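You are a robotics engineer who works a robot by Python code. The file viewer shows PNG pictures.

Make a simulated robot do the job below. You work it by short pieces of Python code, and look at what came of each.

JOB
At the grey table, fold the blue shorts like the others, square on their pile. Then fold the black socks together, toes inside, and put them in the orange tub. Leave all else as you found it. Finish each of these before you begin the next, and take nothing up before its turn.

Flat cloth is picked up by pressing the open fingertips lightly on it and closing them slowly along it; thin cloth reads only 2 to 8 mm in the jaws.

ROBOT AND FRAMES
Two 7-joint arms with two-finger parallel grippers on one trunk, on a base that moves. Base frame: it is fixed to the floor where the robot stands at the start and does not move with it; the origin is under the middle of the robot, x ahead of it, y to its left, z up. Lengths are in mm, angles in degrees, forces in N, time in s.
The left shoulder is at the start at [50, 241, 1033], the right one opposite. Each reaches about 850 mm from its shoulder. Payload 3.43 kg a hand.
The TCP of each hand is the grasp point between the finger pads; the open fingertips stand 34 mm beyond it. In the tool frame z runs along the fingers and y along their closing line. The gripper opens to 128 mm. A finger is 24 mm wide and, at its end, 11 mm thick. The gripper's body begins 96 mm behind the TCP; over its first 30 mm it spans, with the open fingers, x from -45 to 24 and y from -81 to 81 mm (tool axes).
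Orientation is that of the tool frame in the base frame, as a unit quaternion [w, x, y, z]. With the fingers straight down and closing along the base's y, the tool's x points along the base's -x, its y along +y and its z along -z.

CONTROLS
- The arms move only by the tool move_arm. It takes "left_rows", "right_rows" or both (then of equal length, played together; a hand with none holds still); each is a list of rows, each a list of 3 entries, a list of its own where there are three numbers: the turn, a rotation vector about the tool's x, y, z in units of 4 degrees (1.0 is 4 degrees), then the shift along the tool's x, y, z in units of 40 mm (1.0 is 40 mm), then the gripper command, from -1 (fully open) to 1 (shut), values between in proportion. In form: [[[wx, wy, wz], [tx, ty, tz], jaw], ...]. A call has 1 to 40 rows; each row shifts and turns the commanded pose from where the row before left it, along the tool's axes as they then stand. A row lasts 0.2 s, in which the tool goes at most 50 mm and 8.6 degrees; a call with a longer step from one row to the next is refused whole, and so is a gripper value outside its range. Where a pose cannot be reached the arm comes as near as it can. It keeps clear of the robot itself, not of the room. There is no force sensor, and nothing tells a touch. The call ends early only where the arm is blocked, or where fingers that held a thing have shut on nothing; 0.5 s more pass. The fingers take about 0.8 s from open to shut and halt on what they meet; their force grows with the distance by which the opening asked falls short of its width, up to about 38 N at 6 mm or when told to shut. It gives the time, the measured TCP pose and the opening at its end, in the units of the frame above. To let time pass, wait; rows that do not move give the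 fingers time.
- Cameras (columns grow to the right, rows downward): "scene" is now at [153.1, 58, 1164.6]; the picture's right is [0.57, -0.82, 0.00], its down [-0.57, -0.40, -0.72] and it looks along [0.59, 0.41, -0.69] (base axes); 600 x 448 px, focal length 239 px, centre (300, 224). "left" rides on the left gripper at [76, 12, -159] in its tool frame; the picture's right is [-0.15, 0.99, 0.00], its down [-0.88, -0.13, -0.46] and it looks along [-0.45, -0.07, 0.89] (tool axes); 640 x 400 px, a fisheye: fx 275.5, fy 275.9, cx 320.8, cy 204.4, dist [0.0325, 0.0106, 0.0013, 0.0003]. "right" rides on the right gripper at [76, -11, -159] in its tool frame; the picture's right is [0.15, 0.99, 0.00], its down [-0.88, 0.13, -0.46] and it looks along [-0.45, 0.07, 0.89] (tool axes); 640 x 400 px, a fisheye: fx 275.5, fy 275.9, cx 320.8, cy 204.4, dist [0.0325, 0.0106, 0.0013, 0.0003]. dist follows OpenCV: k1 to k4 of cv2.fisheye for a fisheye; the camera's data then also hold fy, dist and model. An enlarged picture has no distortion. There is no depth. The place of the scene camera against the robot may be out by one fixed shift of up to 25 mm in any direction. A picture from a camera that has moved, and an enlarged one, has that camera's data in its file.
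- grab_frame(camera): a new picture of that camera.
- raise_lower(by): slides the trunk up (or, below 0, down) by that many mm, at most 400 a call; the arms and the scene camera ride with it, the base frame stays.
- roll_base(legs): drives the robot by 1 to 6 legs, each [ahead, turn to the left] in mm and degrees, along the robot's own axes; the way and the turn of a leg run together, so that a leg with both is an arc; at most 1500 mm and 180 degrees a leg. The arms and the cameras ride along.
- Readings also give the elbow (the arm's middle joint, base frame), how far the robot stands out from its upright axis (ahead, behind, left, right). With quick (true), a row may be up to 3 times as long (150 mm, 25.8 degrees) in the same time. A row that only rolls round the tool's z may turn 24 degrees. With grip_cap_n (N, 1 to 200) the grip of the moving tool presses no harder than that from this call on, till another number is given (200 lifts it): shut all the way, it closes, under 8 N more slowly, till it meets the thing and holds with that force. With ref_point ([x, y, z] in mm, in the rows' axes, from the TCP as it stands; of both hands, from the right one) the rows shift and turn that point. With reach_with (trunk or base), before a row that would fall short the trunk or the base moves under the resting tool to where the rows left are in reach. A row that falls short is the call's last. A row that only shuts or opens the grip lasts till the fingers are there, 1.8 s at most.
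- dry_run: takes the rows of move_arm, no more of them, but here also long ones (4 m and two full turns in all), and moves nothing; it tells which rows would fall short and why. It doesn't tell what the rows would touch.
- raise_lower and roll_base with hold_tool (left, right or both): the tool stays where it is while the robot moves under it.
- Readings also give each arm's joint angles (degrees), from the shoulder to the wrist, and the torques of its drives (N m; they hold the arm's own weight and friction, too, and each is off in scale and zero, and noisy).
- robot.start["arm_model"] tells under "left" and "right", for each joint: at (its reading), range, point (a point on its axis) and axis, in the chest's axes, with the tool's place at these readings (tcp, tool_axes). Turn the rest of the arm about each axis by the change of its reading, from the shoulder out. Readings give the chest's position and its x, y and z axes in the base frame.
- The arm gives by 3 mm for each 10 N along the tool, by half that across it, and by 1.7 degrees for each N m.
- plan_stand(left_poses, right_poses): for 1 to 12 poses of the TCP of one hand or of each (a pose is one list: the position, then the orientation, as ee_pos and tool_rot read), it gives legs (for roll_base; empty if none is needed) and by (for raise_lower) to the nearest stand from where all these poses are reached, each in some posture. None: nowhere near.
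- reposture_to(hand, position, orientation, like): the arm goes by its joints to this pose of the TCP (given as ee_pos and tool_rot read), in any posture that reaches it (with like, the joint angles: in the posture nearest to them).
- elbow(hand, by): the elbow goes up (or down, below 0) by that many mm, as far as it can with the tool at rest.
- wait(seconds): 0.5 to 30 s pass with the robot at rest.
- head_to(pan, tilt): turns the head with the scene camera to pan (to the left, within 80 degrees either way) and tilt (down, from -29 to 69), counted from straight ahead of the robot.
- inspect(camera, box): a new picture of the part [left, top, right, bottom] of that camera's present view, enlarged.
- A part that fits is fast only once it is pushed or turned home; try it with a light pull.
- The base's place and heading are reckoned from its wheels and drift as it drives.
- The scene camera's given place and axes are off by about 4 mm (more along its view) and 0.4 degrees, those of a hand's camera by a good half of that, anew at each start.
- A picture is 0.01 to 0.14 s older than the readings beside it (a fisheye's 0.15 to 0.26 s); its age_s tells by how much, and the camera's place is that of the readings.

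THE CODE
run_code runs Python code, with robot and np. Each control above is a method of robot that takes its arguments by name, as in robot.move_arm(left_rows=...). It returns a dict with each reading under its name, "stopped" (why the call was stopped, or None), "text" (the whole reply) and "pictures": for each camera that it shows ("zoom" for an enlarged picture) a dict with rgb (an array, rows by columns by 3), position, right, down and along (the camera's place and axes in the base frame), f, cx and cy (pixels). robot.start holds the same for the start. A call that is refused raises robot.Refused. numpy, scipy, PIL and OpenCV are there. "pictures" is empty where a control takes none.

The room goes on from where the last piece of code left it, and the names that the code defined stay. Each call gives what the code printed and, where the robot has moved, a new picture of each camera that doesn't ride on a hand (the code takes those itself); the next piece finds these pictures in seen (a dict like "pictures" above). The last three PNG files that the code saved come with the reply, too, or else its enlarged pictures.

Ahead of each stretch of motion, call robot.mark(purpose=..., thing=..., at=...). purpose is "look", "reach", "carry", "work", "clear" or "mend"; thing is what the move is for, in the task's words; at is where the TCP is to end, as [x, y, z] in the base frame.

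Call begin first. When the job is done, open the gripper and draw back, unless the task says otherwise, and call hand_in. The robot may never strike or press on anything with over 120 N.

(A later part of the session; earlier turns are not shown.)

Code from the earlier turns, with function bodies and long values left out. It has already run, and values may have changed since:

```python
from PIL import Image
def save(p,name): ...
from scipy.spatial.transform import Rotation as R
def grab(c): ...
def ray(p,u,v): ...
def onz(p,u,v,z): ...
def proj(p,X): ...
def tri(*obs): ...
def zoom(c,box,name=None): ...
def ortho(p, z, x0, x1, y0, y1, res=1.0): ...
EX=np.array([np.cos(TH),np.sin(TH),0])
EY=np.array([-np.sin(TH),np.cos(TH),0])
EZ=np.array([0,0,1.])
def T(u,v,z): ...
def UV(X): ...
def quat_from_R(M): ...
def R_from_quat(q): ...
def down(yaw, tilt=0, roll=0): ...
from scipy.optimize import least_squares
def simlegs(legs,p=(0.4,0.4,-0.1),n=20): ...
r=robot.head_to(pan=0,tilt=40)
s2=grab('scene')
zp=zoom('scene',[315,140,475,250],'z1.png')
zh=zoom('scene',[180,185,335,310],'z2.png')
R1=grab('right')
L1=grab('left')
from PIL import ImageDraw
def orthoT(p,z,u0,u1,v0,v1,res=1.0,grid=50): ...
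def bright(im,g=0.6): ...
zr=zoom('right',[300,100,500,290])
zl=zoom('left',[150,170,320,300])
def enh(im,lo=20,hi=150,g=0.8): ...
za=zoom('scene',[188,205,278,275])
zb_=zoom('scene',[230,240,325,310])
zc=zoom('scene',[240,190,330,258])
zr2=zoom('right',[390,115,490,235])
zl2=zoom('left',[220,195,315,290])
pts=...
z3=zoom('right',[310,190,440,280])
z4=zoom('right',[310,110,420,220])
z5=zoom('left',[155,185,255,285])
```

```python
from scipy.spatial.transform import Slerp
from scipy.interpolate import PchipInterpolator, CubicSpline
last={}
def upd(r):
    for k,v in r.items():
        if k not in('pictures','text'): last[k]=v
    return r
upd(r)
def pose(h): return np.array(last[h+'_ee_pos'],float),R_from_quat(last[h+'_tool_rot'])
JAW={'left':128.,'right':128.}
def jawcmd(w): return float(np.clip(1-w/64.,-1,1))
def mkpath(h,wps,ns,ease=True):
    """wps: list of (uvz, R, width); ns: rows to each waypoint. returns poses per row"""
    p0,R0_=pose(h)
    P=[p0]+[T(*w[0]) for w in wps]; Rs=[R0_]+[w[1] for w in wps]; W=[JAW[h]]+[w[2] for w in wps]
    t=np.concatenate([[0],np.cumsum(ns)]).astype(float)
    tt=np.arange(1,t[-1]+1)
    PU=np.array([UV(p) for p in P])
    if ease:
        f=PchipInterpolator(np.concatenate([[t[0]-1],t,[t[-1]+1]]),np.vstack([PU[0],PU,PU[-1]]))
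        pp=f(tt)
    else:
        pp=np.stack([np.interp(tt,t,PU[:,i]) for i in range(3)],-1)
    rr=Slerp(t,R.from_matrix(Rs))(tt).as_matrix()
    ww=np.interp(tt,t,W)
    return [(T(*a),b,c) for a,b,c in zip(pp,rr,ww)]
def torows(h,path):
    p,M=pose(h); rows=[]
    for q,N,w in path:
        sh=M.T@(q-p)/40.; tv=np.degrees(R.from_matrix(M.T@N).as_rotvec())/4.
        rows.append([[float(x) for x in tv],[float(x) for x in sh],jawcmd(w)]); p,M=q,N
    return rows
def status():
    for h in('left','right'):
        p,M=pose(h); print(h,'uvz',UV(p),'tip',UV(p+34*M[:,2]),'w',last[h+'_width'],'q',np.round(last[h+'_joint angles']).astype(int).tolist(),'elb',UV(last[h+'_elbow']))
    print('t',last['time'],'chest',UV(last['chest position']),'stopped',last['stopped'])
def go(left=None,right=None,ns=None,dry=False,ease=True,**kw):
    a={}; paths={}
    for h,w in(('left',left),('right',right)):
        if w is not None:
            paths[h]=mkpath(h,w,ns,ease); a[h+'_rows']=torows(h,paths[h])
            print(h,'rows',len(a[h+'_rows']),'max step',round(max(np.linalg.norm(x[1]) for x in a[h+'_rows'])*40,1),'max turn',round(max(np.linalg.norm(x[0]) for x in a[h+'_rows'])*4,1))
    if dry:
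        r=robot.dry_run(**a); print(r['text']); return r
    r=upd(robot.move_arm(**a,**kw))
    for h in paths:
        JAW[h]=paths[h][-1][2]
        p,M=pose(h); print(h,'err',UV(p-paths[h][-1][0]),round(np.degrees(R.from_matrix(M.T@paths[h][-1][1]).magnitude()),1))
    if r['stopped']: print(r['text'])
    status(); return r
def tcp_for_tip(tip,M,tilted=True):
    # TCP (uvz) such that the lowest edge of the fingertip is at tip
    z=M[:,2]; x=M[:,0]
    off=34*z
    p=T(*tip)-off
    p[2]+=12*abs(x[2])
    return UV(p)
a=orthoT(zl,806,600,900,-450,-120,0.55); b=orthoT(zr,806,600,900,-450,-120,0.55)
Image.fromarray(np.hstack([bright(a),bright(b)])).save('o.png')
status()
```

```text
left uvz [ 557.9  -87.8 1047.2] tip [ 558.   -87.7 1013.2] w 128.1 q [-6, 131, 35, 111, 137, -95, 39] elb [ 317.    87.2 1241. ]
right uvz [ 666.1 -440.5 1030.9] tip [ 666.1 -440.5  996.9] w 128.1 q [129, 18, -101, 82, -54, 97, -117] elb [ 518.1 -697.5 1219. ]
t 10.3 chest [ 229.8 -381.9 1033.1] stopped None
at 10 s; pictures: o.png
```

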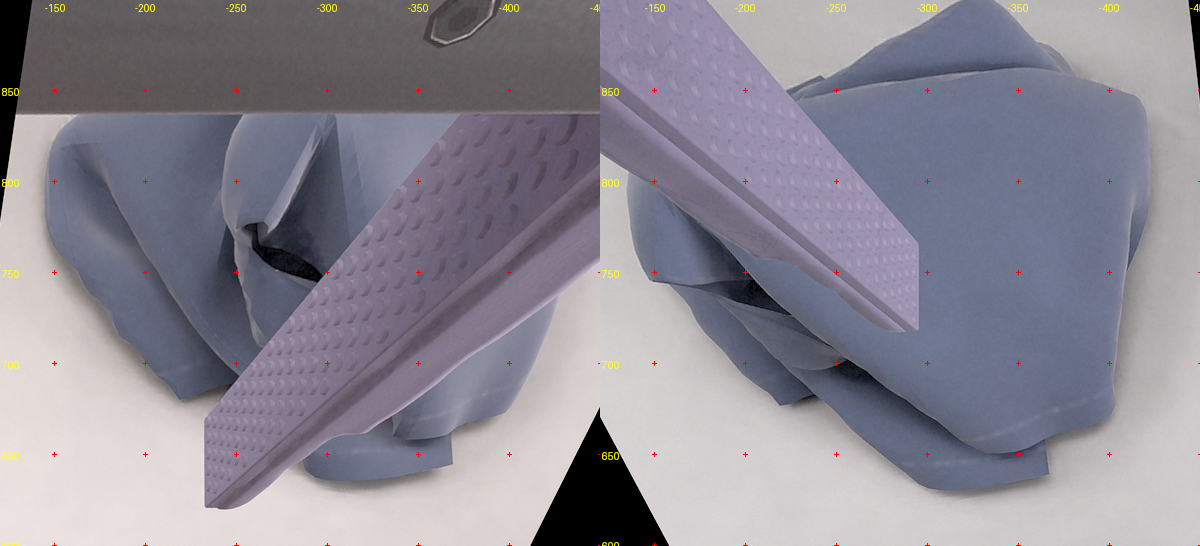

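```python
AM=robot.start['arm_model']
def fk(h,q,all_=False):
    m=AM[h]; Rm=np.eye(3); t=np.zeros(3); pts=[]
    for i in range(7):
        a=np.array(m['axis'][i]); a=a/np.linalg.norm(a); p=np.array(m['point'][i])
        pts.append(Rm@p+t)
        Ri=R.from_rotvec(a*np.radians(q[i]-m['at'][i])).as_matrix()
        t=t+Rm@(p-Ri@p); Rm=Rm@Ri
    P=Rm@np.array(m['tcp'])+t; M=Rm@np.array(m['tool_axes']).T
    return (P,M,pts) if all_ else (P,M)
def chest(): return np.array(last['chest position'],float),np.array(last['chest axes']).T
def ik(h,uvz,M,q0=None,dch=(0,0,0),wq=0.002):
    c,C=chest(); c=c+T(*dch); p=C.T@(T(*uvz)-c); Mt=C.T@M
    q0=np.array(last[h+'_joint angles'] if q0 is None else q0,float); rg=np.array(AM[h]['range'])
    def f(q):
        P,Mm=fk(h,q); return np.concatenate([P-p,300*R.from_matrix(Mm.T@Mt).as_rotvec(),wq*(q-q0)*10])
    s=least_squares(f,np.clip(q0,rg[:,0]+3.1,rg[:,1]-3.1),bounds=(rg[:,0]+3,rg[:,1]-3))
    e=f(s.x); P,Mm,pts=fk(h,s.x,True)
    return np.round(s.x).astype(int),round(float(np.linalg.norm(e[:6])),1),UV(C@pts[3]+c)
for h in('left','right'):
    P,M=fk(h,last[h+'_joint angles']); c,C=chest(); print(UV(C@P+c),UV(pose(h)[0]))
for yaw,tilt in[(-90,0),(-90,-15),(85,0),(85,15)]:
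    M=down(yaw,tilt); print(yaw,tilt,ik('right',tcp_for_tip((682,-387,802),M),M))
    go(right=[((682,-400,930),M,56),(tcp_for_tip((682,-387,802),M),M,56)],ns=[14,6],dry=True)
M=down(-55,25); print(ik('left',tcp_for_tip((697,-218,802),M),M))
go(left=[((660,-150,950),M,56),(tcp_for_tip((697,-218,802),M),M,56)],ns=[14,6],dry=True);
```

```text
[ 558.1  -87.7 1047.1] [ 557.9  -87.8 1047.2]
[ 665.8 -440.1 1030.6] [ 666.1 -440.5 1030.9]
-90 0 (array([ 124,    3, -128,   88,  -49,   63,  -27]), 0.0, array([ 543.7, -622.1, 1198.4]))
right rows 20 max step 21.4 max turn 6.4
every row is in reach
-90 -15 (array([ 125,   14, -130,   97,  -45,   49,  -35]), 0.0, array([ 536.6, -684.5, 1198. ]))
right rows 20 max step 20.7 max turn 6.5
every row is in reach
85 0 (array([  97,   14,  -91,  102,  -90,   90, -169]), 67.7, array([ 584.7, -676.3, 1067.4]))
right rows 20 max step 21.4 max turn 6.1
right hand would fall short: row 12, 13, 14 (row 12: joint 6, 7 at its end (1 is at the shoulder); short by 11.0 mm and 6.0 degrees; another posture of the arm reaches the last pose; with reach_with the robot looks for a place from which the rows are in reach)
85 15 (array([ 102,   25,  -99,  112,  -90,   69, -169]), 68.4, array([ 565.1, -732.7, 1092.4]))
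right rows 20 max step 20.7 max turn 6.1
right hand would fall short: row 12, 13, 14 (row 12: joint 7 at its end (1 is at the shoulder); short by 9.0 mm and 5.0 degrees; another posture of the arm reaches the last pose; with reach_with the robot looks for a place from which the rows are in reach)
(array([-48, 131,  41, 117, 110, -41,  -4]), 0.0, array([ 447.5,   83.6, 1166.7]))
left rows 20 max step 29.1 max turn 4.3
every row is in reach
at 10 s; pictures: scene
```

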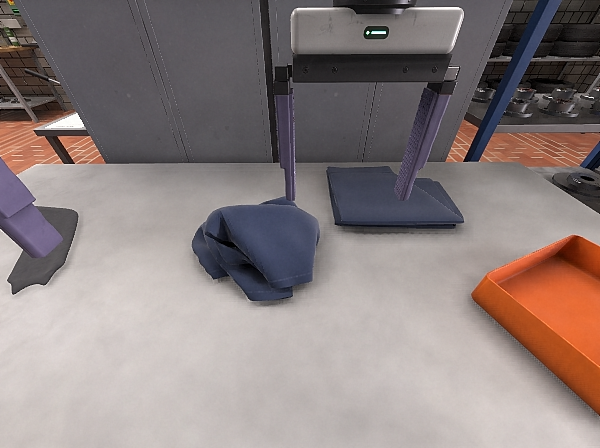

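```python
MR=down(-90,-10)
gR=tcp_for_tip((682,-388,802),MR)
robot.mark(purpose="reach",thing="blue shorts",at=list(T(*gR)))
go(right=[((678,-405,925),MR,58)],ns=[13])
R2=grab('right'); 
z=zoom('right',[220,90,420,290])
def draw(p,pts,name=None,im=None):
    im=Image.fromarray(bright(p['rgb'],0.7) if im is None else im); d=ImageDraw.Draw(im)
    for X in pts:
        x,y=proj(p,T(*X)); 
        if np.isfinite(x): d.ellipse([x-3,y-3,x+3,y+3],outline=(255,0,0))
    if name: im.save(name)
    return np.array(im)
draw(z,[(653,-376,802),(653,-400,802),(711,-376,830),(711,-400,830),(711,-376,802),(711,-400,802)],'z1.png'); save(R2,'z2.png')
```

```text
right rows 13 max step 12.9 max turn 7.0
right err [-0.3  0.2  0. ] 0.3
left uvz [ 557.9  -87.7 1047.2] tip [ 558.   -87.6 1013.2] w 128.1 q [-6, 131, 35, 111, 137, -95, 39] elb [ 317.    87.2 1240. ]
right uvz [ 677.7 -404.8  925. ] tip [ 677.6 -398.9  891.5] w 58.1 q [129, 17, -119, 92, -47, 68, -30] elb [ 521.1 -695.5 1215. ]
t 13.2 chest [ 229.8 -381.8 1032.5] stopped None
at 13 s; pictures: scene, z1.png, z2.png
```

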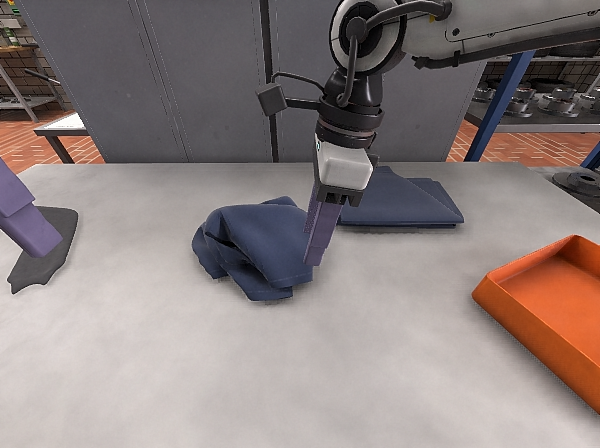

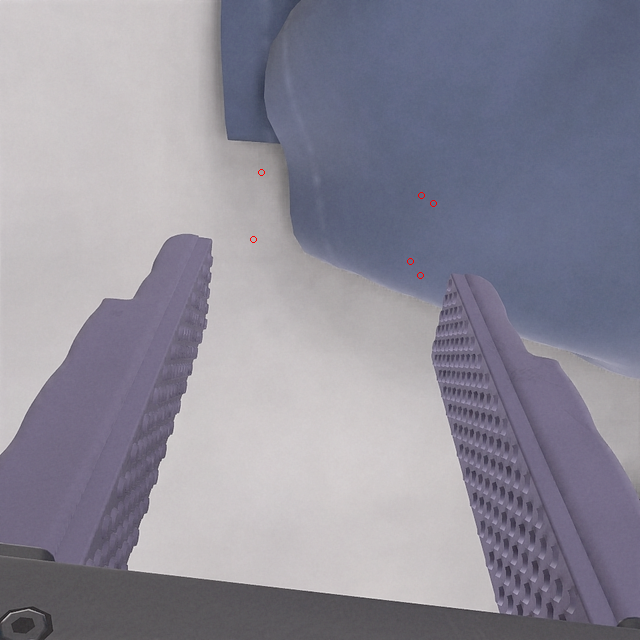

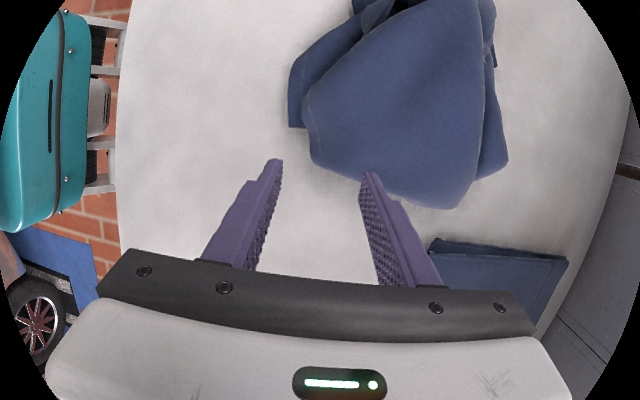

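```python
zpR2=zoom('right',[415,220,585,350]); save(zpR2,'z2.png')
gR=tcp_for_tip((685,-386,802),MR)
go(right=[(gR+[0,-2,14],MR,58),(gR,MR,58)],ns=[4,3])
print(last['right_joint torques'])
z=zoom('right',[220,90,420,290]); draw(z,[],'z1.png');
```

```text
right rows 7 max step 25.2 max turn 0.1
right err [ 0.2 -0.6  2.6] 0.6
left uvz [ 557.5  -87.8 1047.4] tip [ 557.6  -87.8 1013.4] w 128.1 q [-6, 130, 35, 111, 137, -95, 39] elb [ 317.    87.2 1241. ]
right uvz [ 685.2 -392.5  840.2] tip [ 685.6 -386.5  806.7] w 57.7 q [122, 13, -124, 94, -53, 57, -28] elb [ 547.4 -677.4 1184. ]
t 14.9 chest [ 229.3 -382.  1033.9] stopped None
[11.21, 0.04, 3.56, -1.32, -0.05, -0.21, -0.06]
at 15 s; pictures: scene, z2.png, z1.png
```

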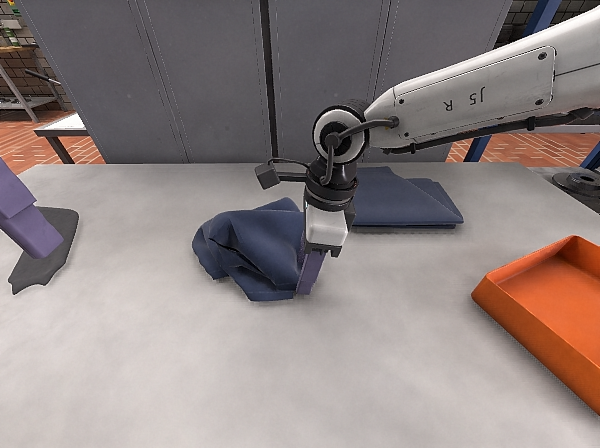

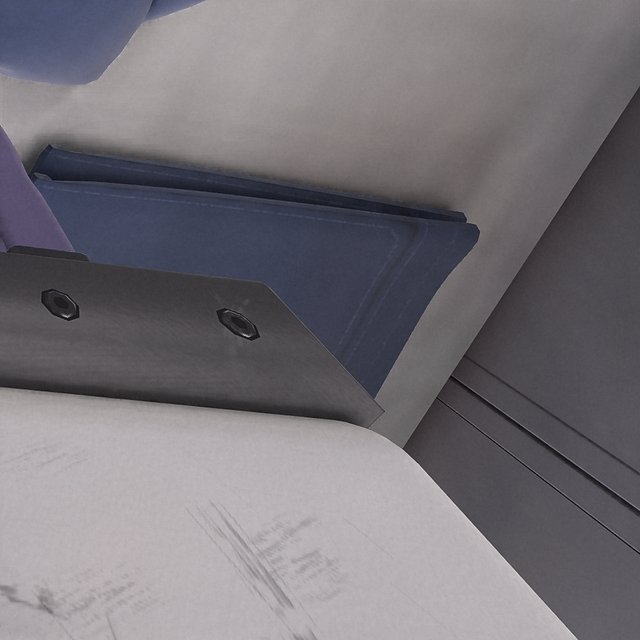

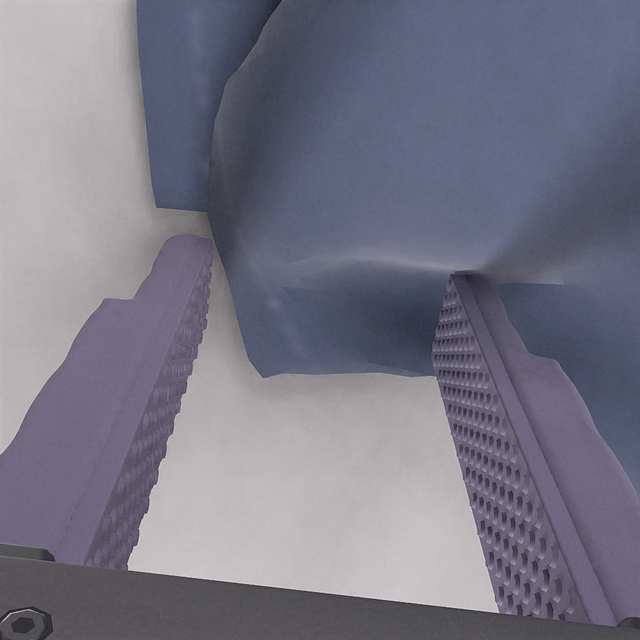

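```python
def grip(ws,hands,**kw):
    a={h+'_rows':[[[0,0,0],[0,0,0],jawcmd(w)] for w in ws] for h in hands}
    r=upd(robot.move_arm(**a,**kw))
    for h in hands: JAW[h]=ws[-1]
    if r['stopped']: print(r['text'])
    status(); return r
grip([46,34,22,10,0],['right'])
z=zoom('right',[220,90,420,290]); draw(z,[],'z1.png');
```

```text
left uvz [ 557.7  -87.8 1047.3] tip [ 557.8  -87.8 1013.3] w 128.1 q [-6, 131, 35, 111, 137, -95, 39] elb [ 317.    87.2 1241. ]
right uvz [ 685.7 -392.1  838.9] tip [ 685.8 -386.1  805.4] w 8.8 q [121, 13, -124, 93, -53, 57, -28] elb [ 547.8 -676.5 1182. ]
t 22.4 chest [ 229.6 -381.9 1033.8] stopped None
at 22 s; pictures: scene, z1.png
```

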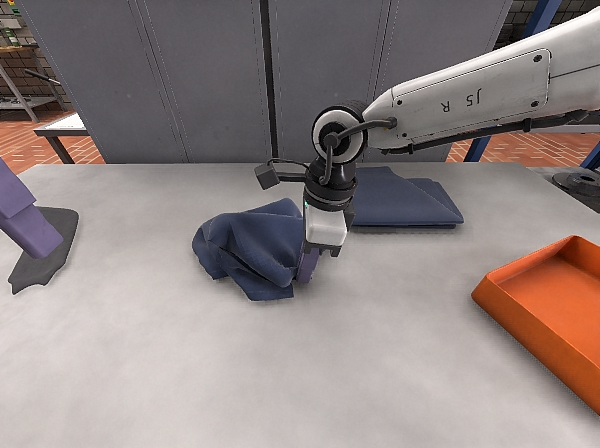

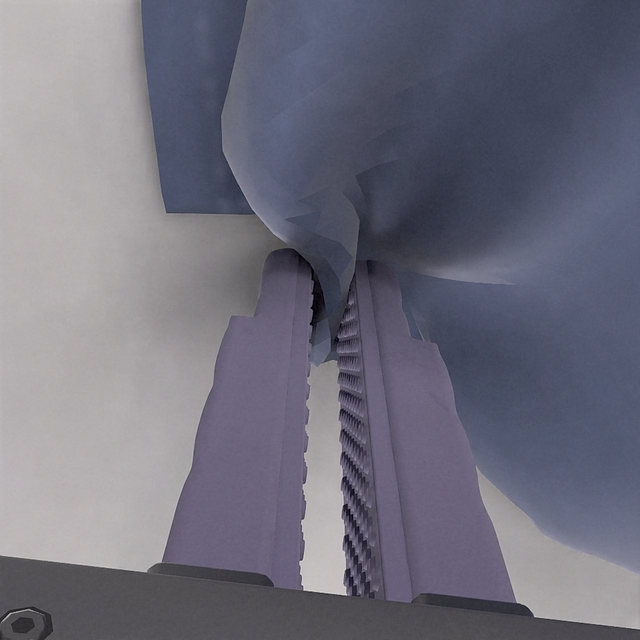

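```python
robot.mark(purpose="work",thing="blue shorts",at=list(T(700,-480,1140)))
M2=down(-90,-45)
go(right=[((690,-400,920),down(-90,-15),0),((700,-480,1140),M2,0)],ns=[4,9],dry=True)
go(right=[((690,-400,920),down(-90,-15),0),((700,-480,1140),M2,0)],ns=[4,9])
s3=grab('scene'); z=zoom('scene',[150,40,450,330]); draw(z,[],'z1.png')
R3=grab('right'); L3=grab('left'); Image.fromarray(np.vstack([L3['rgb'],R3['rgb']])).save('h.png')
```

```text
right rows 13 max step 34.8 max turn 3.3
every row is in reach
right rows 13 max step 34.8 max turn 3.3
right err [-0.8  0.4 -0.2] 0.4
left uvz [ 558.   -87.7 1047.3] tip [ 558.   -87.7 1013.3] w 128.1 q [-6, 131, 35, 111, 137, -95, 39] elb [ 317.    87.2 1241. ]
right uvz [ 699.2 -479.6 1139.8] tip [ 699.2 -455.7 1115.6] w 4.2 q [131, 40, -103, 77, -28, 80, -48] elb [ 471.6 -806.  1194.9]
t 25.5 chest [ 229.8 -381.9 1033.3] stopped None
at 26 s; pictures: scene, z1.png, h.png
```

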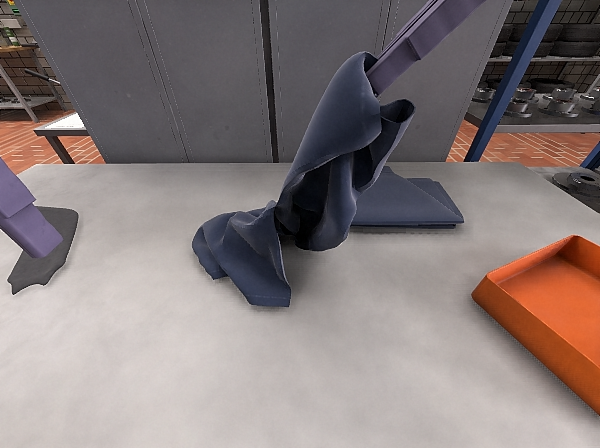

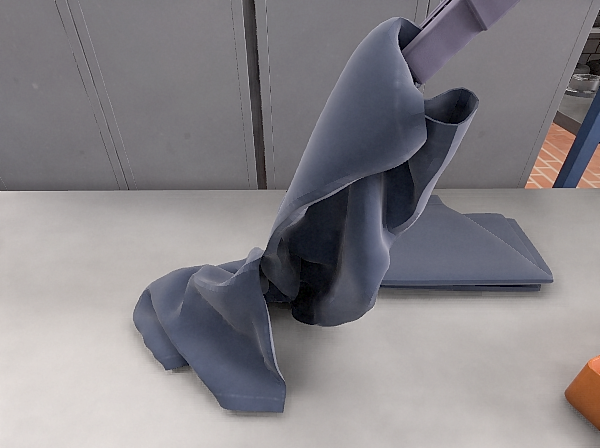

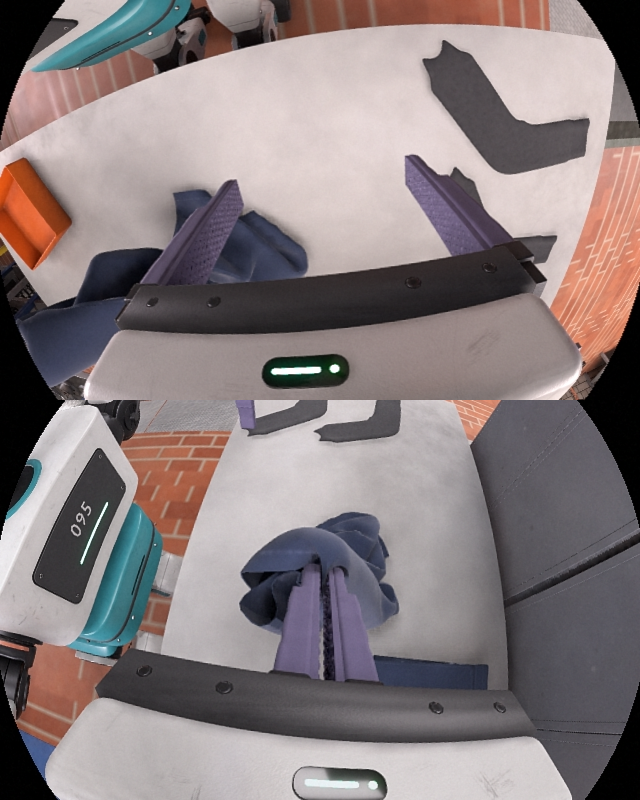

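```python
za=zoom('scene',[185,200,305,320]); zl=zoom('left',[220,180,330,290]); zr=zoom('right',[270,95,400,225])
Image.fromarray(np.hstack([bright(orthoT(za,806,580,900,-400,-100,0.55)),bright(orthoT(zl,806,580,900,-400,-100,0.55))])).save('o.png')
rng=np.random.default_rng(0)
def ikall(h,uvz,M,n=40,dch=(0,0,0)):
    rg=np.array(AM[h]['range']); out=[]
    for i in range(n):
        q,e,el=ik(h,uvz,M,rng.uniform(rg[:,0],rg[:,1]),dch)
        if e<1: out.append((int(np.min(np.minimum(q-rg[:,0],rg[:,1]-q))),q.tolist(),el))
    out.sort(key=lambda x:-x[0]); return out
for yaw,tilt in [(120,-20),(-60,20)]:
    print(yaw,tilt)
    for o in ikall('left',(670,-180,930),down(yaw,tilt))[:10]: print(o)
```

```text
120 -20
(31, [120, 59, -104, 113, -69, 75, -8], array([ 433.4,  115.3, 1118.2]))
(28, [97, 59, -76, 113, -77, 87, -4], array([ 452.9,  115.4, 1060.6]))
(22, [-44, 125, 57, 113, -61, 67, -12], array([ 419.6,  104.9, 1161.7]))
(21, [-42, 126, 53, 113, -60, 65, -13], array([ 417.1,  101.8, 1170. ]))
(21, [85, 56, -60, 113, -82, 94, -3], array([ 465.4,  107.8, 1025.4]))
(18, [-48, 124, 61, 113, -63, 69, -11], array([ 423.1,  108.5, 1150.4]))
(16, [78, 54, -52, 113, -85, 99, -2], array([ 473.3,  100.1, 1004.1]))
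(16, [-50, 123, 63, 113, -64, 70, -10], array([ 424.5,  109.7, 1146.1]))
(7, [143, 52, -133, 113, 124, -62, 165], array([ 412.1,   94.5, 1186.6]))
(6, [-39, 127, 50, 113, 122, -64, 166], array([ 414.4,   98.1, 1178.9]))
-60 20
(23, [136, 55, -124, 113, 119, -67, -12], array([ 419.1,  104.2, 1163.5]))
(13, [-29, 134, 35, 113, 132, -55, -21], array([ 401.9,   72.9, 1222.6]))
(3, [-22, 144, 23, 113, -34, 48, 148], array([ 391.4,   35.7, 1263.1]))
(3, [-22, 144, 23, 113, -34, 48, 148], array([ 391.4,   35.7, 1263.1]))
(3, [133, 56, -120, 113, -63, 68, 169], array([ 422. ,  107.4, 1154. ]))
(3, [65, 44, -33, 113, 87, -112, -2], array([493.6,  68.8, 952. ]))
(3, [133, 56, -120, 113, -63, 68, 169], array([ 422. ,  107.4, 1154. ]))
(3, [65, 44, -33, 113, 87, -112, -2], array([493.6,  68.8, 952. ]))
(3, [133, 56, -120, 113, -63, 68, 169], array([ 422. ,  107.4, 1153.9]))
(3, [65, 44, -33, 113, 87, -112, -2], array([493.6,  68.8, 952. ]))
at 28 s; pictures: o.png
```

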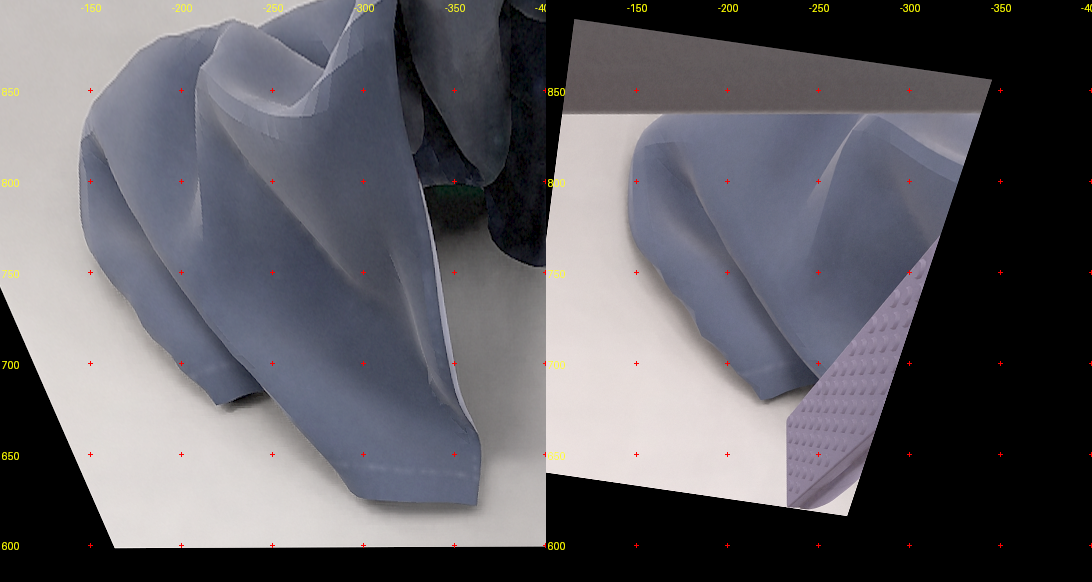

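```python
def sweep(h,q1,n=10):
    q0=np.array(last[h+'_joint angles']); c,C=chest()
    for s in np.linspace(0,1,n+1):
        P,M,pts=fk(h,q0+(np.array(q1)-q0)*s,True); print(round(s,1),UV(C@P+c),'wrist',UV(C@pts[5]+c),'elb',UV(C@pts[3]+c))
sweep('left',[120,59,-104,113,-69,75,-8]); print(); sweep('left',[136,55,-124,113,119,-67,-12])
```

```text
0.0 [ 558.2  -87.7 1047.3] wrist [ 557.8  -87.9 1283.3] elb [ 317.2   87.4 1240.9]
0.1 [ 645.1   -7.6 1068.4] wrist [ 538.3  -18.2 1278.6] elb [ 276.8  114.1 1211.2]
0.2 [ 704.3   69.2 1110.8] wrist [ 522.3   38.6 1257.9] elb [ 251.2  136.1 1171.8]
0.3 [ 739.6  114.  1157.7] wrist [ 516.8   77.2 1226.2] elb [ 242.7  152.9 1128.4]
0.4 [ 760.3  108.3 1198.7] wrist [ 524.8   94.5 1191.1] elb [ 251.2  164.1 1087.5]
0.5 [ 767.9   48.  1224.9] wrist [ 544.7   89.9 1160.9] elb [ 274.6  169.3 1055.2]
0.6 [ 756.7  -53.7 1223.7] wrist [ 570.8   65.9 1141.1] elb [ 308.5  168.7 1036.1]
0.7 [ 724.7 -165.  1181.6] wrist [ 596.4   27.  1133.1] elb [ 347.3  162.5 1033.2]
0.8 [ 684.7 -242.7 1097.1] wrist [ 615.8  -20.1 1134.7] elb [ 384.8  151.2 1047. ]
0.9 [ 661.3 -250.3  995.7] wrist [ 626.3  -68.3 1141.8] elb [ 415.1  135.4 1076.2]
1.0 [ 670.3 -180.6  929.1] wrist [ 628.8 -110.2 1150.5] elb [ 433.2  115.7 1117.3]

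0.0 [ 558.2  -87.7 1047.3] wrist [ 557.8  -87.9 1283.3] elb [ 317.2   87.4 1240.9]
0.1 [ 558.3  -40.6 1043.9] wrist [ 536.3  -11.3 1277.1] elb [ 272.4  115.6 1208.9]
0.2 [ 560.2  -11.8 1027.7] wrist [ 519.4   49.6 1251.9] elb [ 245.6  138.6 1165.4]
0.3 [ 569.4   -5.1 1004.2] wrist [ 516.1   87.7 1214.5] elb [ 239.4  155.6 1118.4]
0.4 [586.4 -20.6 980.9] wrist [ 529.1   99.7 1175.7] elb [ 253.2  166.  1076.3]
0.5 [607.  -54.2 963.3] wrist [ 554.4   86.4 1145.4] elb [ 282.9  169.8 1046.8]
0.6 [625.5 -98.3 952.3] wrist [ 583.8   52.7 1128.9] elb [ 322.   167.1 1034.9]
0.7 [ 638.5 -142.8  945.2] wrist [ 608.6    6.4 1125.5] elb [ 362.6  158.5 1043.1]
0.8 [ 646.9 -177.1  938.2] wrist [ 624.   -42.5 1130.8] elb [ 396.6  144.6 1070.1]
0.9 [ 654.9 -191.6  931. ] wrist [ 629.8  -84.4 1139.8] elb [ 417.1  126.3 1112.2]
1.0 [ 667.  -179.6  928.3] wrist [ 628.7 -110.9 1150.8] elb [ 419.1  104.4 1163.3]
at 28 s; pictures: none, as the robot has not moved
```

```python
ML=down(122,-18)
hov=(670,-150,950)
q,e,el=ik('left',hov,ML,[120,59,-104,113,-69,75,-8]); print(q,e,el)
robot.mark(purpose="reach",thing="blue shorts",at=list(T(697,-218,836)))
try:
    r=upd(robot.reposture_to(hand='left',position=list(T(*hov)),orientation=quat_from_R(ML),like=[float(x) for x in q])); status()
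except robot.Refused as ex: print('refused',ex)
```

```text
[ 123   61 -104  110  -67   81   -9] 0.0 [ 422.1  121.  1120.5]
left uvz [ 670.4 -149.8  949.6] tip [ 675.9 -158.7  917.3] w 128.1 q [118, 61, -98, 110, -69, 83, -8] elb [ 426.5  121.8 1110. ]
right uvz [ 699.6 -479.4 1138.6] tip [ 699.6 -455.6 1114.3] w 4.2 q [131, 40, -104, 78, -28, 80, -48] elb [ 472.6 -806.4 1196. ]
t 33.7 chest [ 230.  -381.9 1033.8] stopped None
at 34 s; pictures: scene
```

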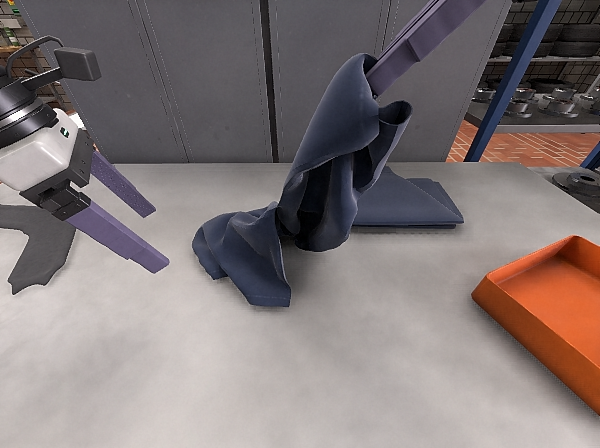

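```python
L4=grab('left'); zl=zoom('left',[200,30,440,250])
Image.fromarray(np.hstack([bright(orthoT(zl,805,600,860,-380,-100,0.45)),])).save('o.png'); save(L4,'z1.png')
```

```text
at 34 s; pictures: o.png, z1.png
```

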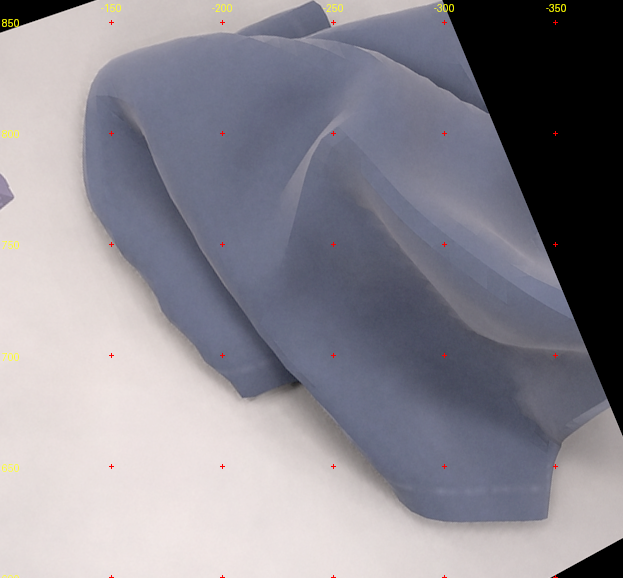

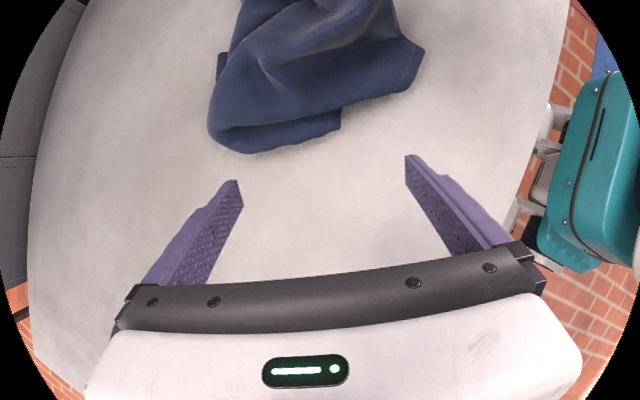

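```python
def toolpts(h,pts):
    p,M=pose(h); return [UV(p+M@np.array(x,float)) for x in pts]
w=last['left_width']/2
tp=toolpts('left',[(sx*12,sy*w,34) for sx in(-1,1) for sy in(-1,1)])
a=draw(zoom('left',[190,120,450,260]),tp); 
zs=zoom('scene',[100,170,250,300]); b=draw(zs,tp)
Image.fromarray(a).save('z1.png'); Image.fromarray(b).save('z2.png')
print(UV(L4['position']))
```

```text
[ 674.1 -174.9 1124.9]
at 34 s; pictures: z1.png, z2.png
```

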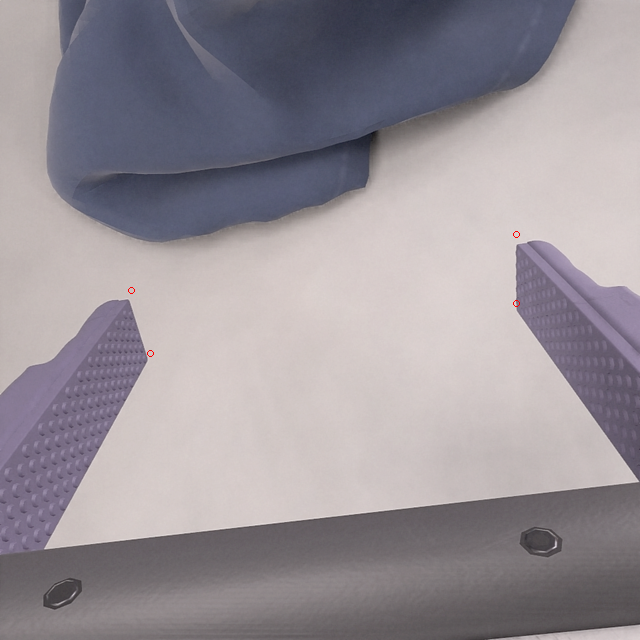

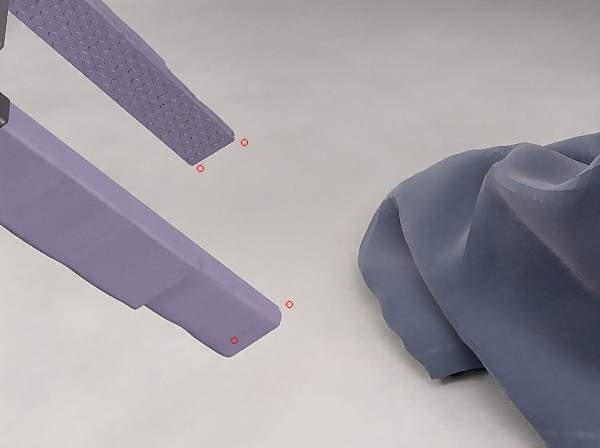

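```python
ML=down(125,-18)
gL=tcp_for_tip((698,-213,802),ML)
go(left=[(gL+[-4,6,22],ML,58),(gL,ML,58)],ns=[6,3])
z=zoom('left',[220,90,420,290]); draw(z,[],'z1.png');
```

```text
left rows 9 max step 23.5 max turn 0.5
left err [-0.1  0.   0.3] 0.1
left uvz [ 691.8 -204.4  838.3] tip [ 697.8 -213.   806. ] w 57.4 q [107, 53, -106, 112, -82, 67, 2] elb [ 472.3   96.8 1088. ]
right uvz [ 699.5 -479.3 1138.8] tip [ 699.5 -455.5 1114.5] w 4.2 q [131, 40, -104, 77, -28, 80, -48] elb [ 471.6 -806.  1195. ]
t 36.0 chest [ 229.8 -381.9 1033. ] stopped None
at 36 s; pictures: scene, z1.png
```

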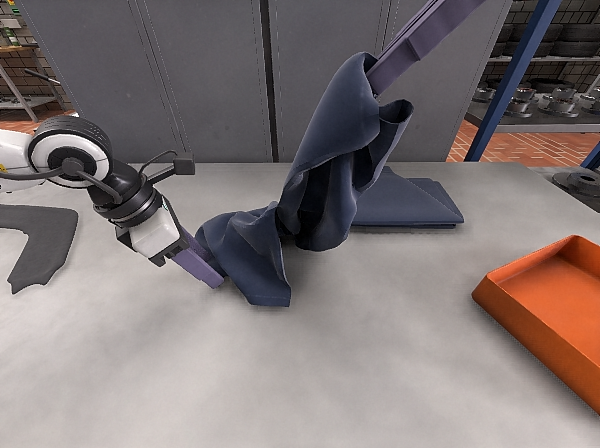

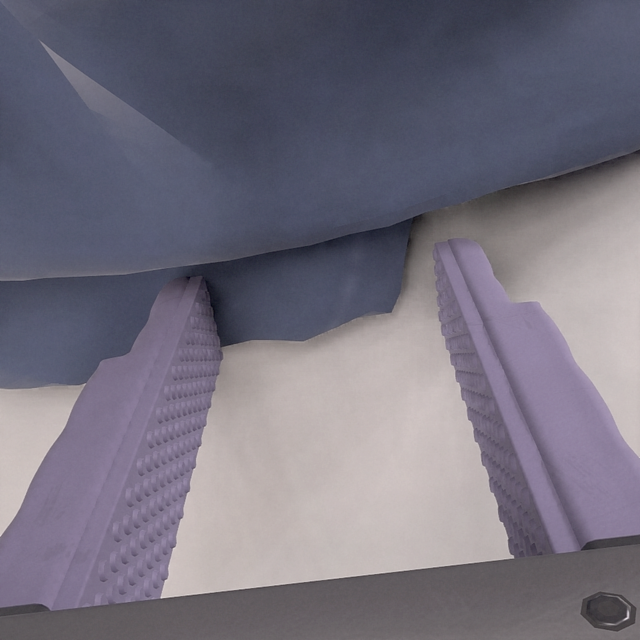

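```python
ML=down(125,-9)
gL=tcp_for_tip((699.5,-215,799.5),ML)
go(left=[(gL,ML,58),(gL+[0,0,0.3],ML,0)],ns=[3,12],ease=False)
z=zoom('left',[220,90,420,290]); draw(z,[],'z1.png');
```

```text
left rows 15 max step 2.8 max turn 3.0
left err [ 0.1 -0.5  1.5] 0.3
left uvz [ 696.5 -211.2  836.8] tip [ 699.7 -215.6  803.2] w 3.1 q [109, 44, -107, 106, -79, 74, 3] elb [ 502.5   63.1 1104. ]
right uvz [ 699.4 -479.4 1138.9] tip [ 699.4 -455.6 1114.6] w 4.2 q [131, 40, -104, 77, -28, 80, -48] elb [ 471.6 -806.  1195. ]
t 42.7 chest [ 229.7 -382.  1033.1] stopped None
at 43 s; pictures: scene, z1.png
```

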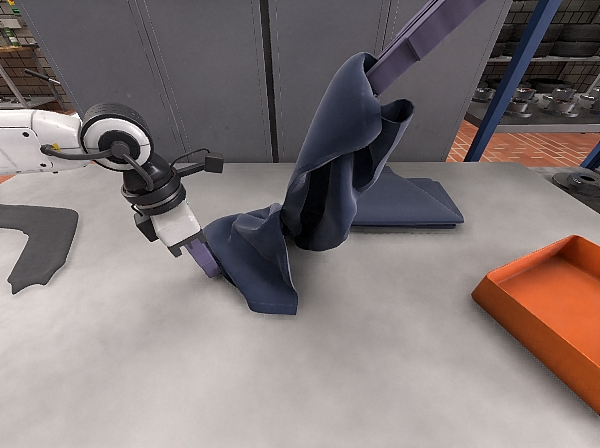

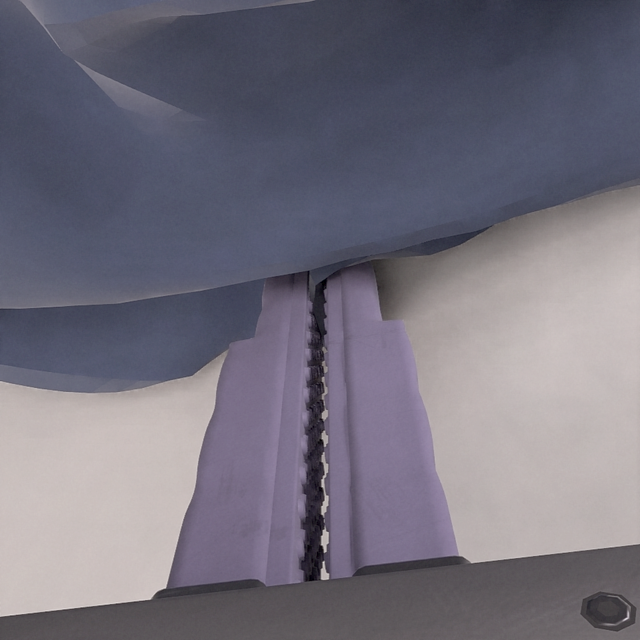

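```python
robot.mark(purpose="work",thing="blue shorts",at=list(T(700,-60,1140)))
go(left=[((698,-165,870),down(118,-15),0),((700,-60,1140),down(90,-45),0)],ns=[4,11])
s3=grab('scene'); z=zoom('scene',[60,20,450,330]); draw(z,[],'z1.png')
R3=grab('right'); L3=grab('left'); Image.fromarray(np.vstack([L3['rgb'],R3['rgb']])).save('h.png')
```

```text
left rows 15 max step 36.2 max turn 3.7
left err [-0.9  0.6 -2.3] 0.5
left uvz [ 699.1  -59.4 1137.7] tip [ 699.3  -83.5 1113.7] w 3.1 q [121, 54, -86, 56, -41, 111, -63] elb [ 448.    98.5 1137. ]
right uvz [ 699.5 -479.3 1138.8] tip [ 699.5 -455.5 1114.5] w 4.2 q [131, 40, -104, 77, -28, 80, -48] elb [ 471.6 -806.  1195. ]
t 46.2 chest [ 230.  -381.9 1033.4] stopped None
at 47 s; pictures: scene, z1.png, h.png
```

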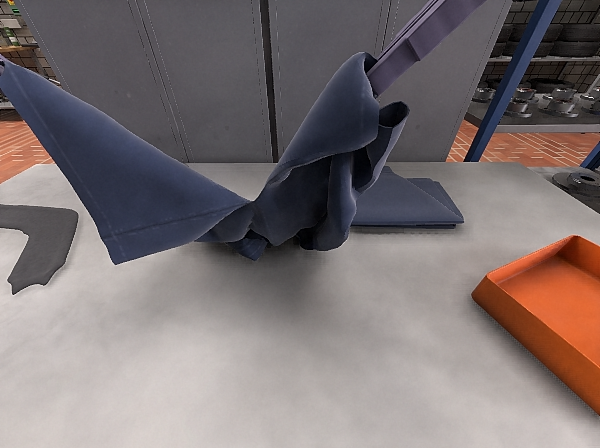

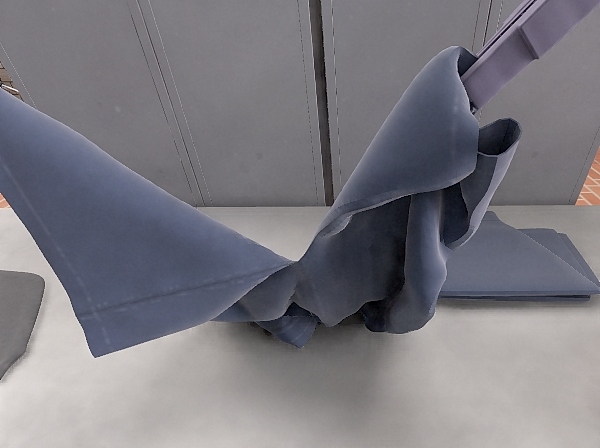

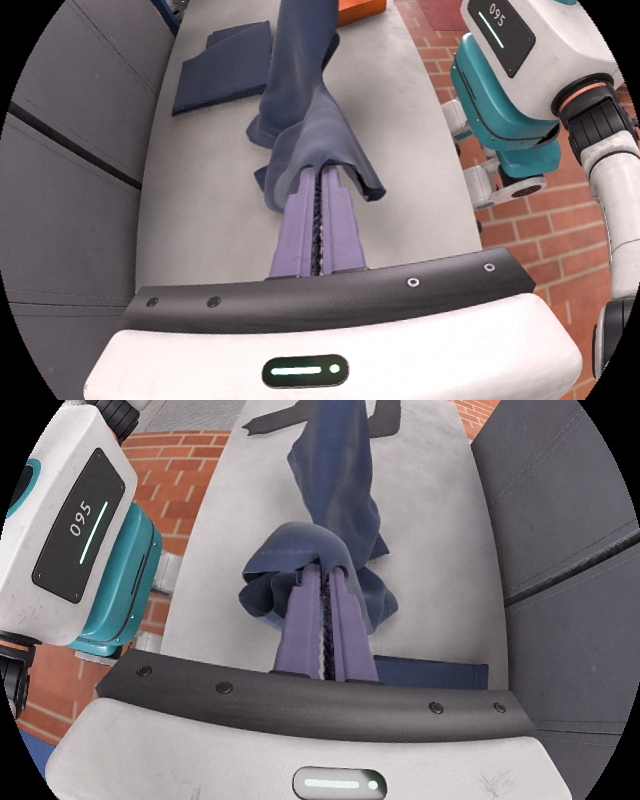

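```python
zLp=zoom('left',[160,10,290,130]); Image.fromarray(bright(zLp['rgb'])).save('z1.png')
print('top far-left',*[UV(x) if i==0 else x for i,x in enumerate(tri((zp,46,120),(zpR2,478,228)))])
print('top near-left',*[UV(x) if i==0 else x for i,x in enumerate(tri((zp,99,321),(zpR2,36,180)))])
print('low near-left',*[UV(x) if i==0 else x for i,x in enumerate(tri((zp,74,331),(zpR2,48,150)))])
```

```text
top far-left [1004.  -455.1  872. ] [3.1, 3.1]
top near-left [ 806.9 -471.3  843.5] [2.2, 2.2]
low near-left [ 817.5 -460.1  827.3] [2.9, 2.9]
at 48 s; pictures: z1.png
```

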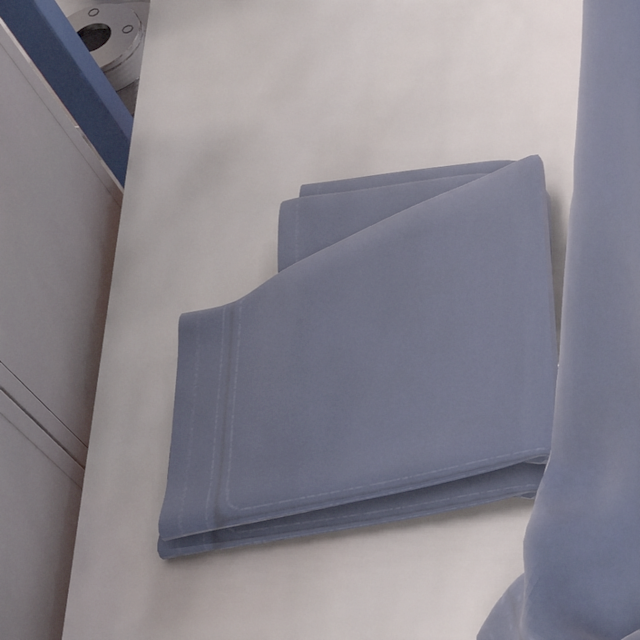

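```python
def tp_(n,*o):
    X,e=tri(*o); print(n,UV(X),e); return UV(X)
PILE={}
PILE['FL']=tp_('top far-left',(zp,46,120),(zLp,160,536))
PILE['FR']=tp_('top far-right',(zp,276,116),(zLp,181,314))
PILE['NR']=tp_('top near-right',(zp,557,320),(zLp,538,156))
PILE['NL']=tp_('top near-left',(zp,99,321),(zLp,548,452))
PILE['H']=tp_('top hem corner',(zp,433,162),(zLp,281,202))
tp_('low hem corner',(zp,463,174),(zLp,301,185))
tp_('far-left R/L',(zpR2,478,228),(zLp,160,536))
tp_('far-left all',(zpR2,478,228),(zLp,160,536),(zp,46,120));
```

```text
top far-left [1083.2 -460.9  825.8] [3.9, 3.9]
top far-right [1084.4 -649.9  828.9] [4.1, 4.1]
top near-right [ 822.  -745.8  827.6] [3.4, 3.4]
top near-left [ 821.2 -472.3  829.3] [0.9, 0.9]
top hem corner [1020.2 -754.6  822.5] [4.1, 4.1]
low hem corner [1007.1 -773.1  819.7] [4.0, 4.0]
far-left R/L [1102.7 -483.6  804.4] [5.8, 5.8]
far-left all [1086.6 -469.4  822. ] [11.3, 7.1, 7.8]
at 48 s; pictures: none, as the robot has not moved
```

```python
robot.mark(purpose="work",thing="blue shorts",at=list(T(700,-20,1420)))
r=upd(robot.raise_lower(by=190)); status()
a=dict(left=[((700,10,1410),down(90,-75),0)],right=[((700,-480,1410),down(-90,-75),0)],ns=[8])
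go(**a,dry=True)
```

```text
left uvz [ 699.7  -59.6 1327.3] tip [ 699.9  -83.7 1303.3] w 3.1 q [121, 54, -87, 56, -41, 111, -63] elb [ 448.9   98.1 1327. ]
right uvz [ 700.  -478.7 1328.2] tip [ 700.  -454.8 1304. ] w 4.5 q [132, 40, -104, 77, -28, 80, -48] elb [ 472.  -805.1 1386. ]
t 50.8 chest [ 230.1 -381.9 1222.6] stopped None
left rows 8 max step 19.8 max turn 3.7
right rows 8 max step 15.0 max turn 3.8
left hand would fall short: row 5, 6, 7 (row 5: joint 6 at its end (1 is at the shoulder); short by 17.0 mm and 3.0 degrees; no clear posture reaches the last pose from here; it does with the base 100.0 mm ahead and 0.0 to the left; it does with the tool turned by [3.0, -7.0, 29.0] degrees about the base axes; with reach_with the robot looks for a place from which the rows are in reach)
at 51 s; pictures: scene
```

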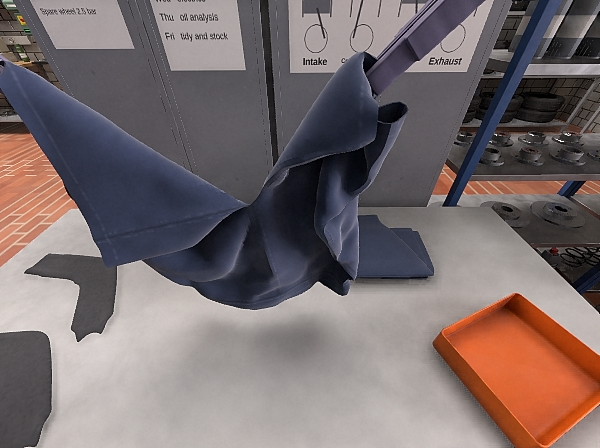

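```python
s4=grab('scene'); z=zoom('scene',[50,40,430,340]); draw(z,[],'z1.png')
zs4=z
zr=zoom('right',[200,60,440,300]); zl=zoom('left',[200,60,440,300])
Image.fromarray(np.hstack([bright(zl['rgb'],.7),bright(zr['rgb'],.7)])).save('h.png')
print(UV(s4['position']))
```

```text
[ 405.  -381.2 1360.6]
at 55 s; pictures: z1.png, h.png
```

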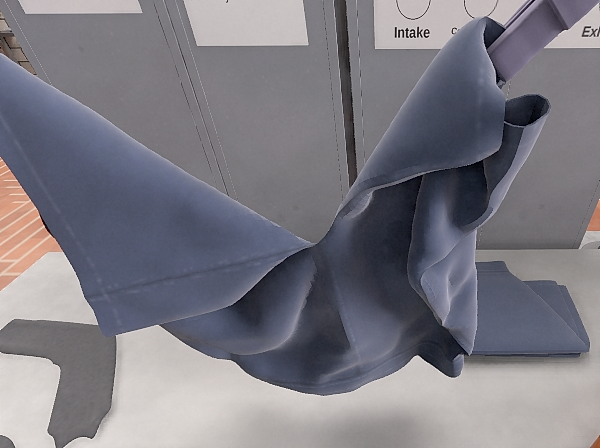

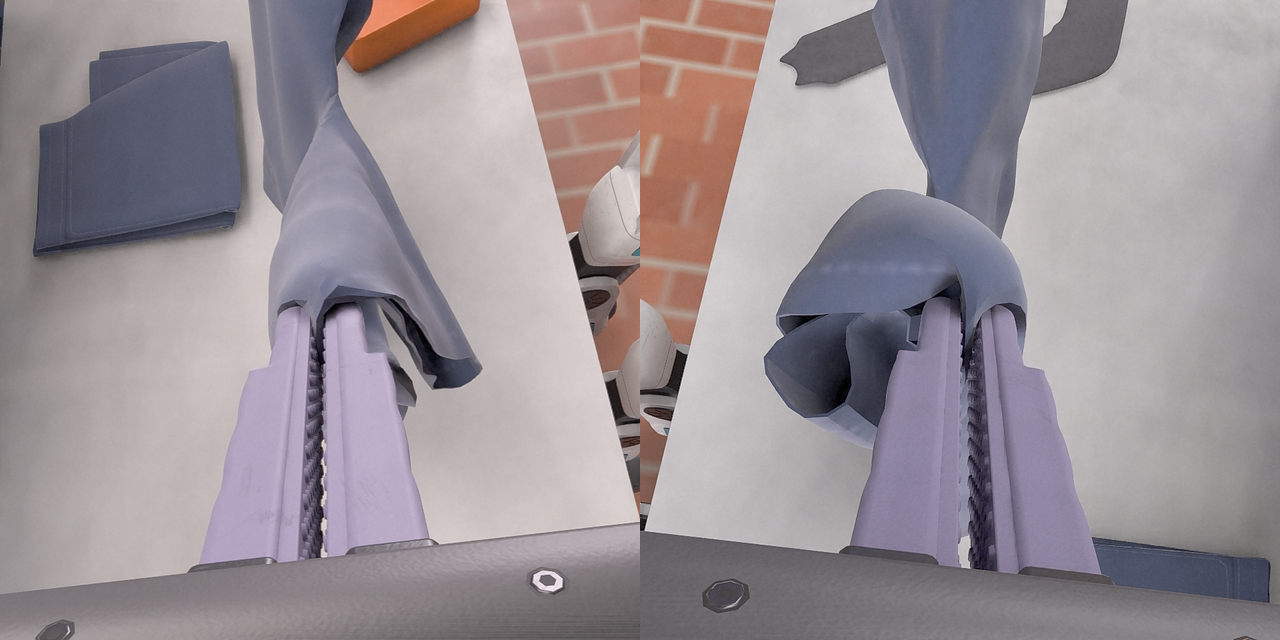

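```python
def onu(p,x,y,u):
    o,d=ray(p,x,y); return UV(o+d*(u-o@EX)/(d@EX))
for n,xy in [('bottom',(320,393)),('crotch',(315,245)),('rw',(455,375)),('lw',(225,357))]: print(n,onu(zs4,*xy,700),onu(zs4,*xy,740))
a=dict(left=[((620,0,1310),down(95,-42),0),((640,10,1210),down(97,-38),0),((770,10,1030),down(105,-35),0),((920,10,880),down(115,-35),0)],
       right=[((620,-425,1310),down(-90,-45),0),((640,-415,1210),down(-95,-42),0),((770,-405,1030),down(-105,-35),0),((920,-400,880),down(-115,-35),0)],ns=[6,4,7,8])
go(**a,dry=True)
```

```text
bottom [ 700.  -275.7  880.3] [ 740.  -261.4  815.2]
crotch [ 700.  -304.6 1151.3] [ 740.  -294.3 1122.9]
rw [ 700.  -472.3  927.7] [ 740.  -484.6  869. ]
lw [ 700.  -158.9  967.2] [ 740.  -128.8  913.8]
left rows 25 max step 35.3 max turn 1.3
right rows 25 max step 35.3 max turn 1.7
left hand would fall short: row 21, 22, 23, 24 (row 21: the arm is stretched; short by 4.0 mm and 0.0 degrees; no clear posture reaches the last pose from here; it does with the base 100.0 mm ahead and 0.0 to the left and the trunk moved by -150.0; it does with the tool turned by [18.0, -17.0, 17.0] degrees about the base axes; with reach_with the robot looks for a place from which the rows are in reach)
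at 55 s; pictures: scene
```

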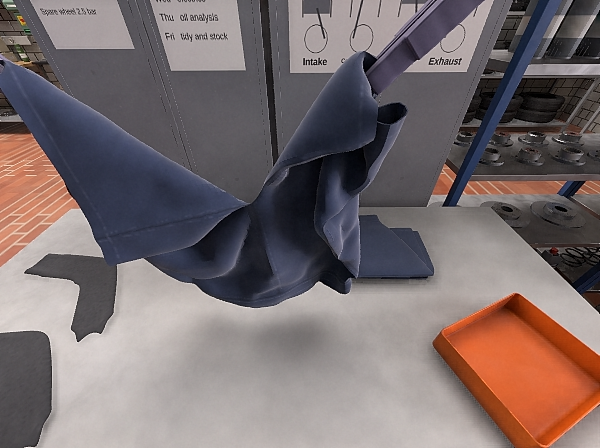

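```python
def ori(h,fwd=0,inw=0,yaw=0):
    # closing line along u (turned by yaw), camera on the inner side; inw: fingertips lean inward; fwd: lean ahead
    M=down(90 if h=='left' else -90,-inw)
    M=R.from_rotvec(-EY*np.radians(fwd)).as_matrix()@M
    return R.from_rotvec(EZ*np.radians(yaw)).as_matrix()@M
print(UV(ori('left',30,0)[:,2]*100),UV(ori('left',0,30)[:,2]*100),UV(ori('right',30,30)[:,2]*100))
a=dict(left=[((610,-10,1310),ori('left',5,42),0),((620,0,1215),ori('left',10,38),0),((740,0,1050),ori('left',22,30),0),((900,0,885),ori('left',35,22),0)],
       right=[((610,-425,1310),ori('right',5,45),0),((620,-415,1215),ori('right',10,40),0),((740,-405,1050),ori('right',22,30),0),((900,-395,885),ori('right',35,22),0)],ns=[6,4,7,8])
go(**a,dry=True);
```

```text
[ 50.    0.  -86.6] [ -0.  -50.  -86.6] [ 43.3  50.  -75. ]
left rows 25 max step 38.2 max turn 2.1
right rows 25 max step 38.2 max turn 2.2
every row is in reach
at 55 s; pictures: scene
```

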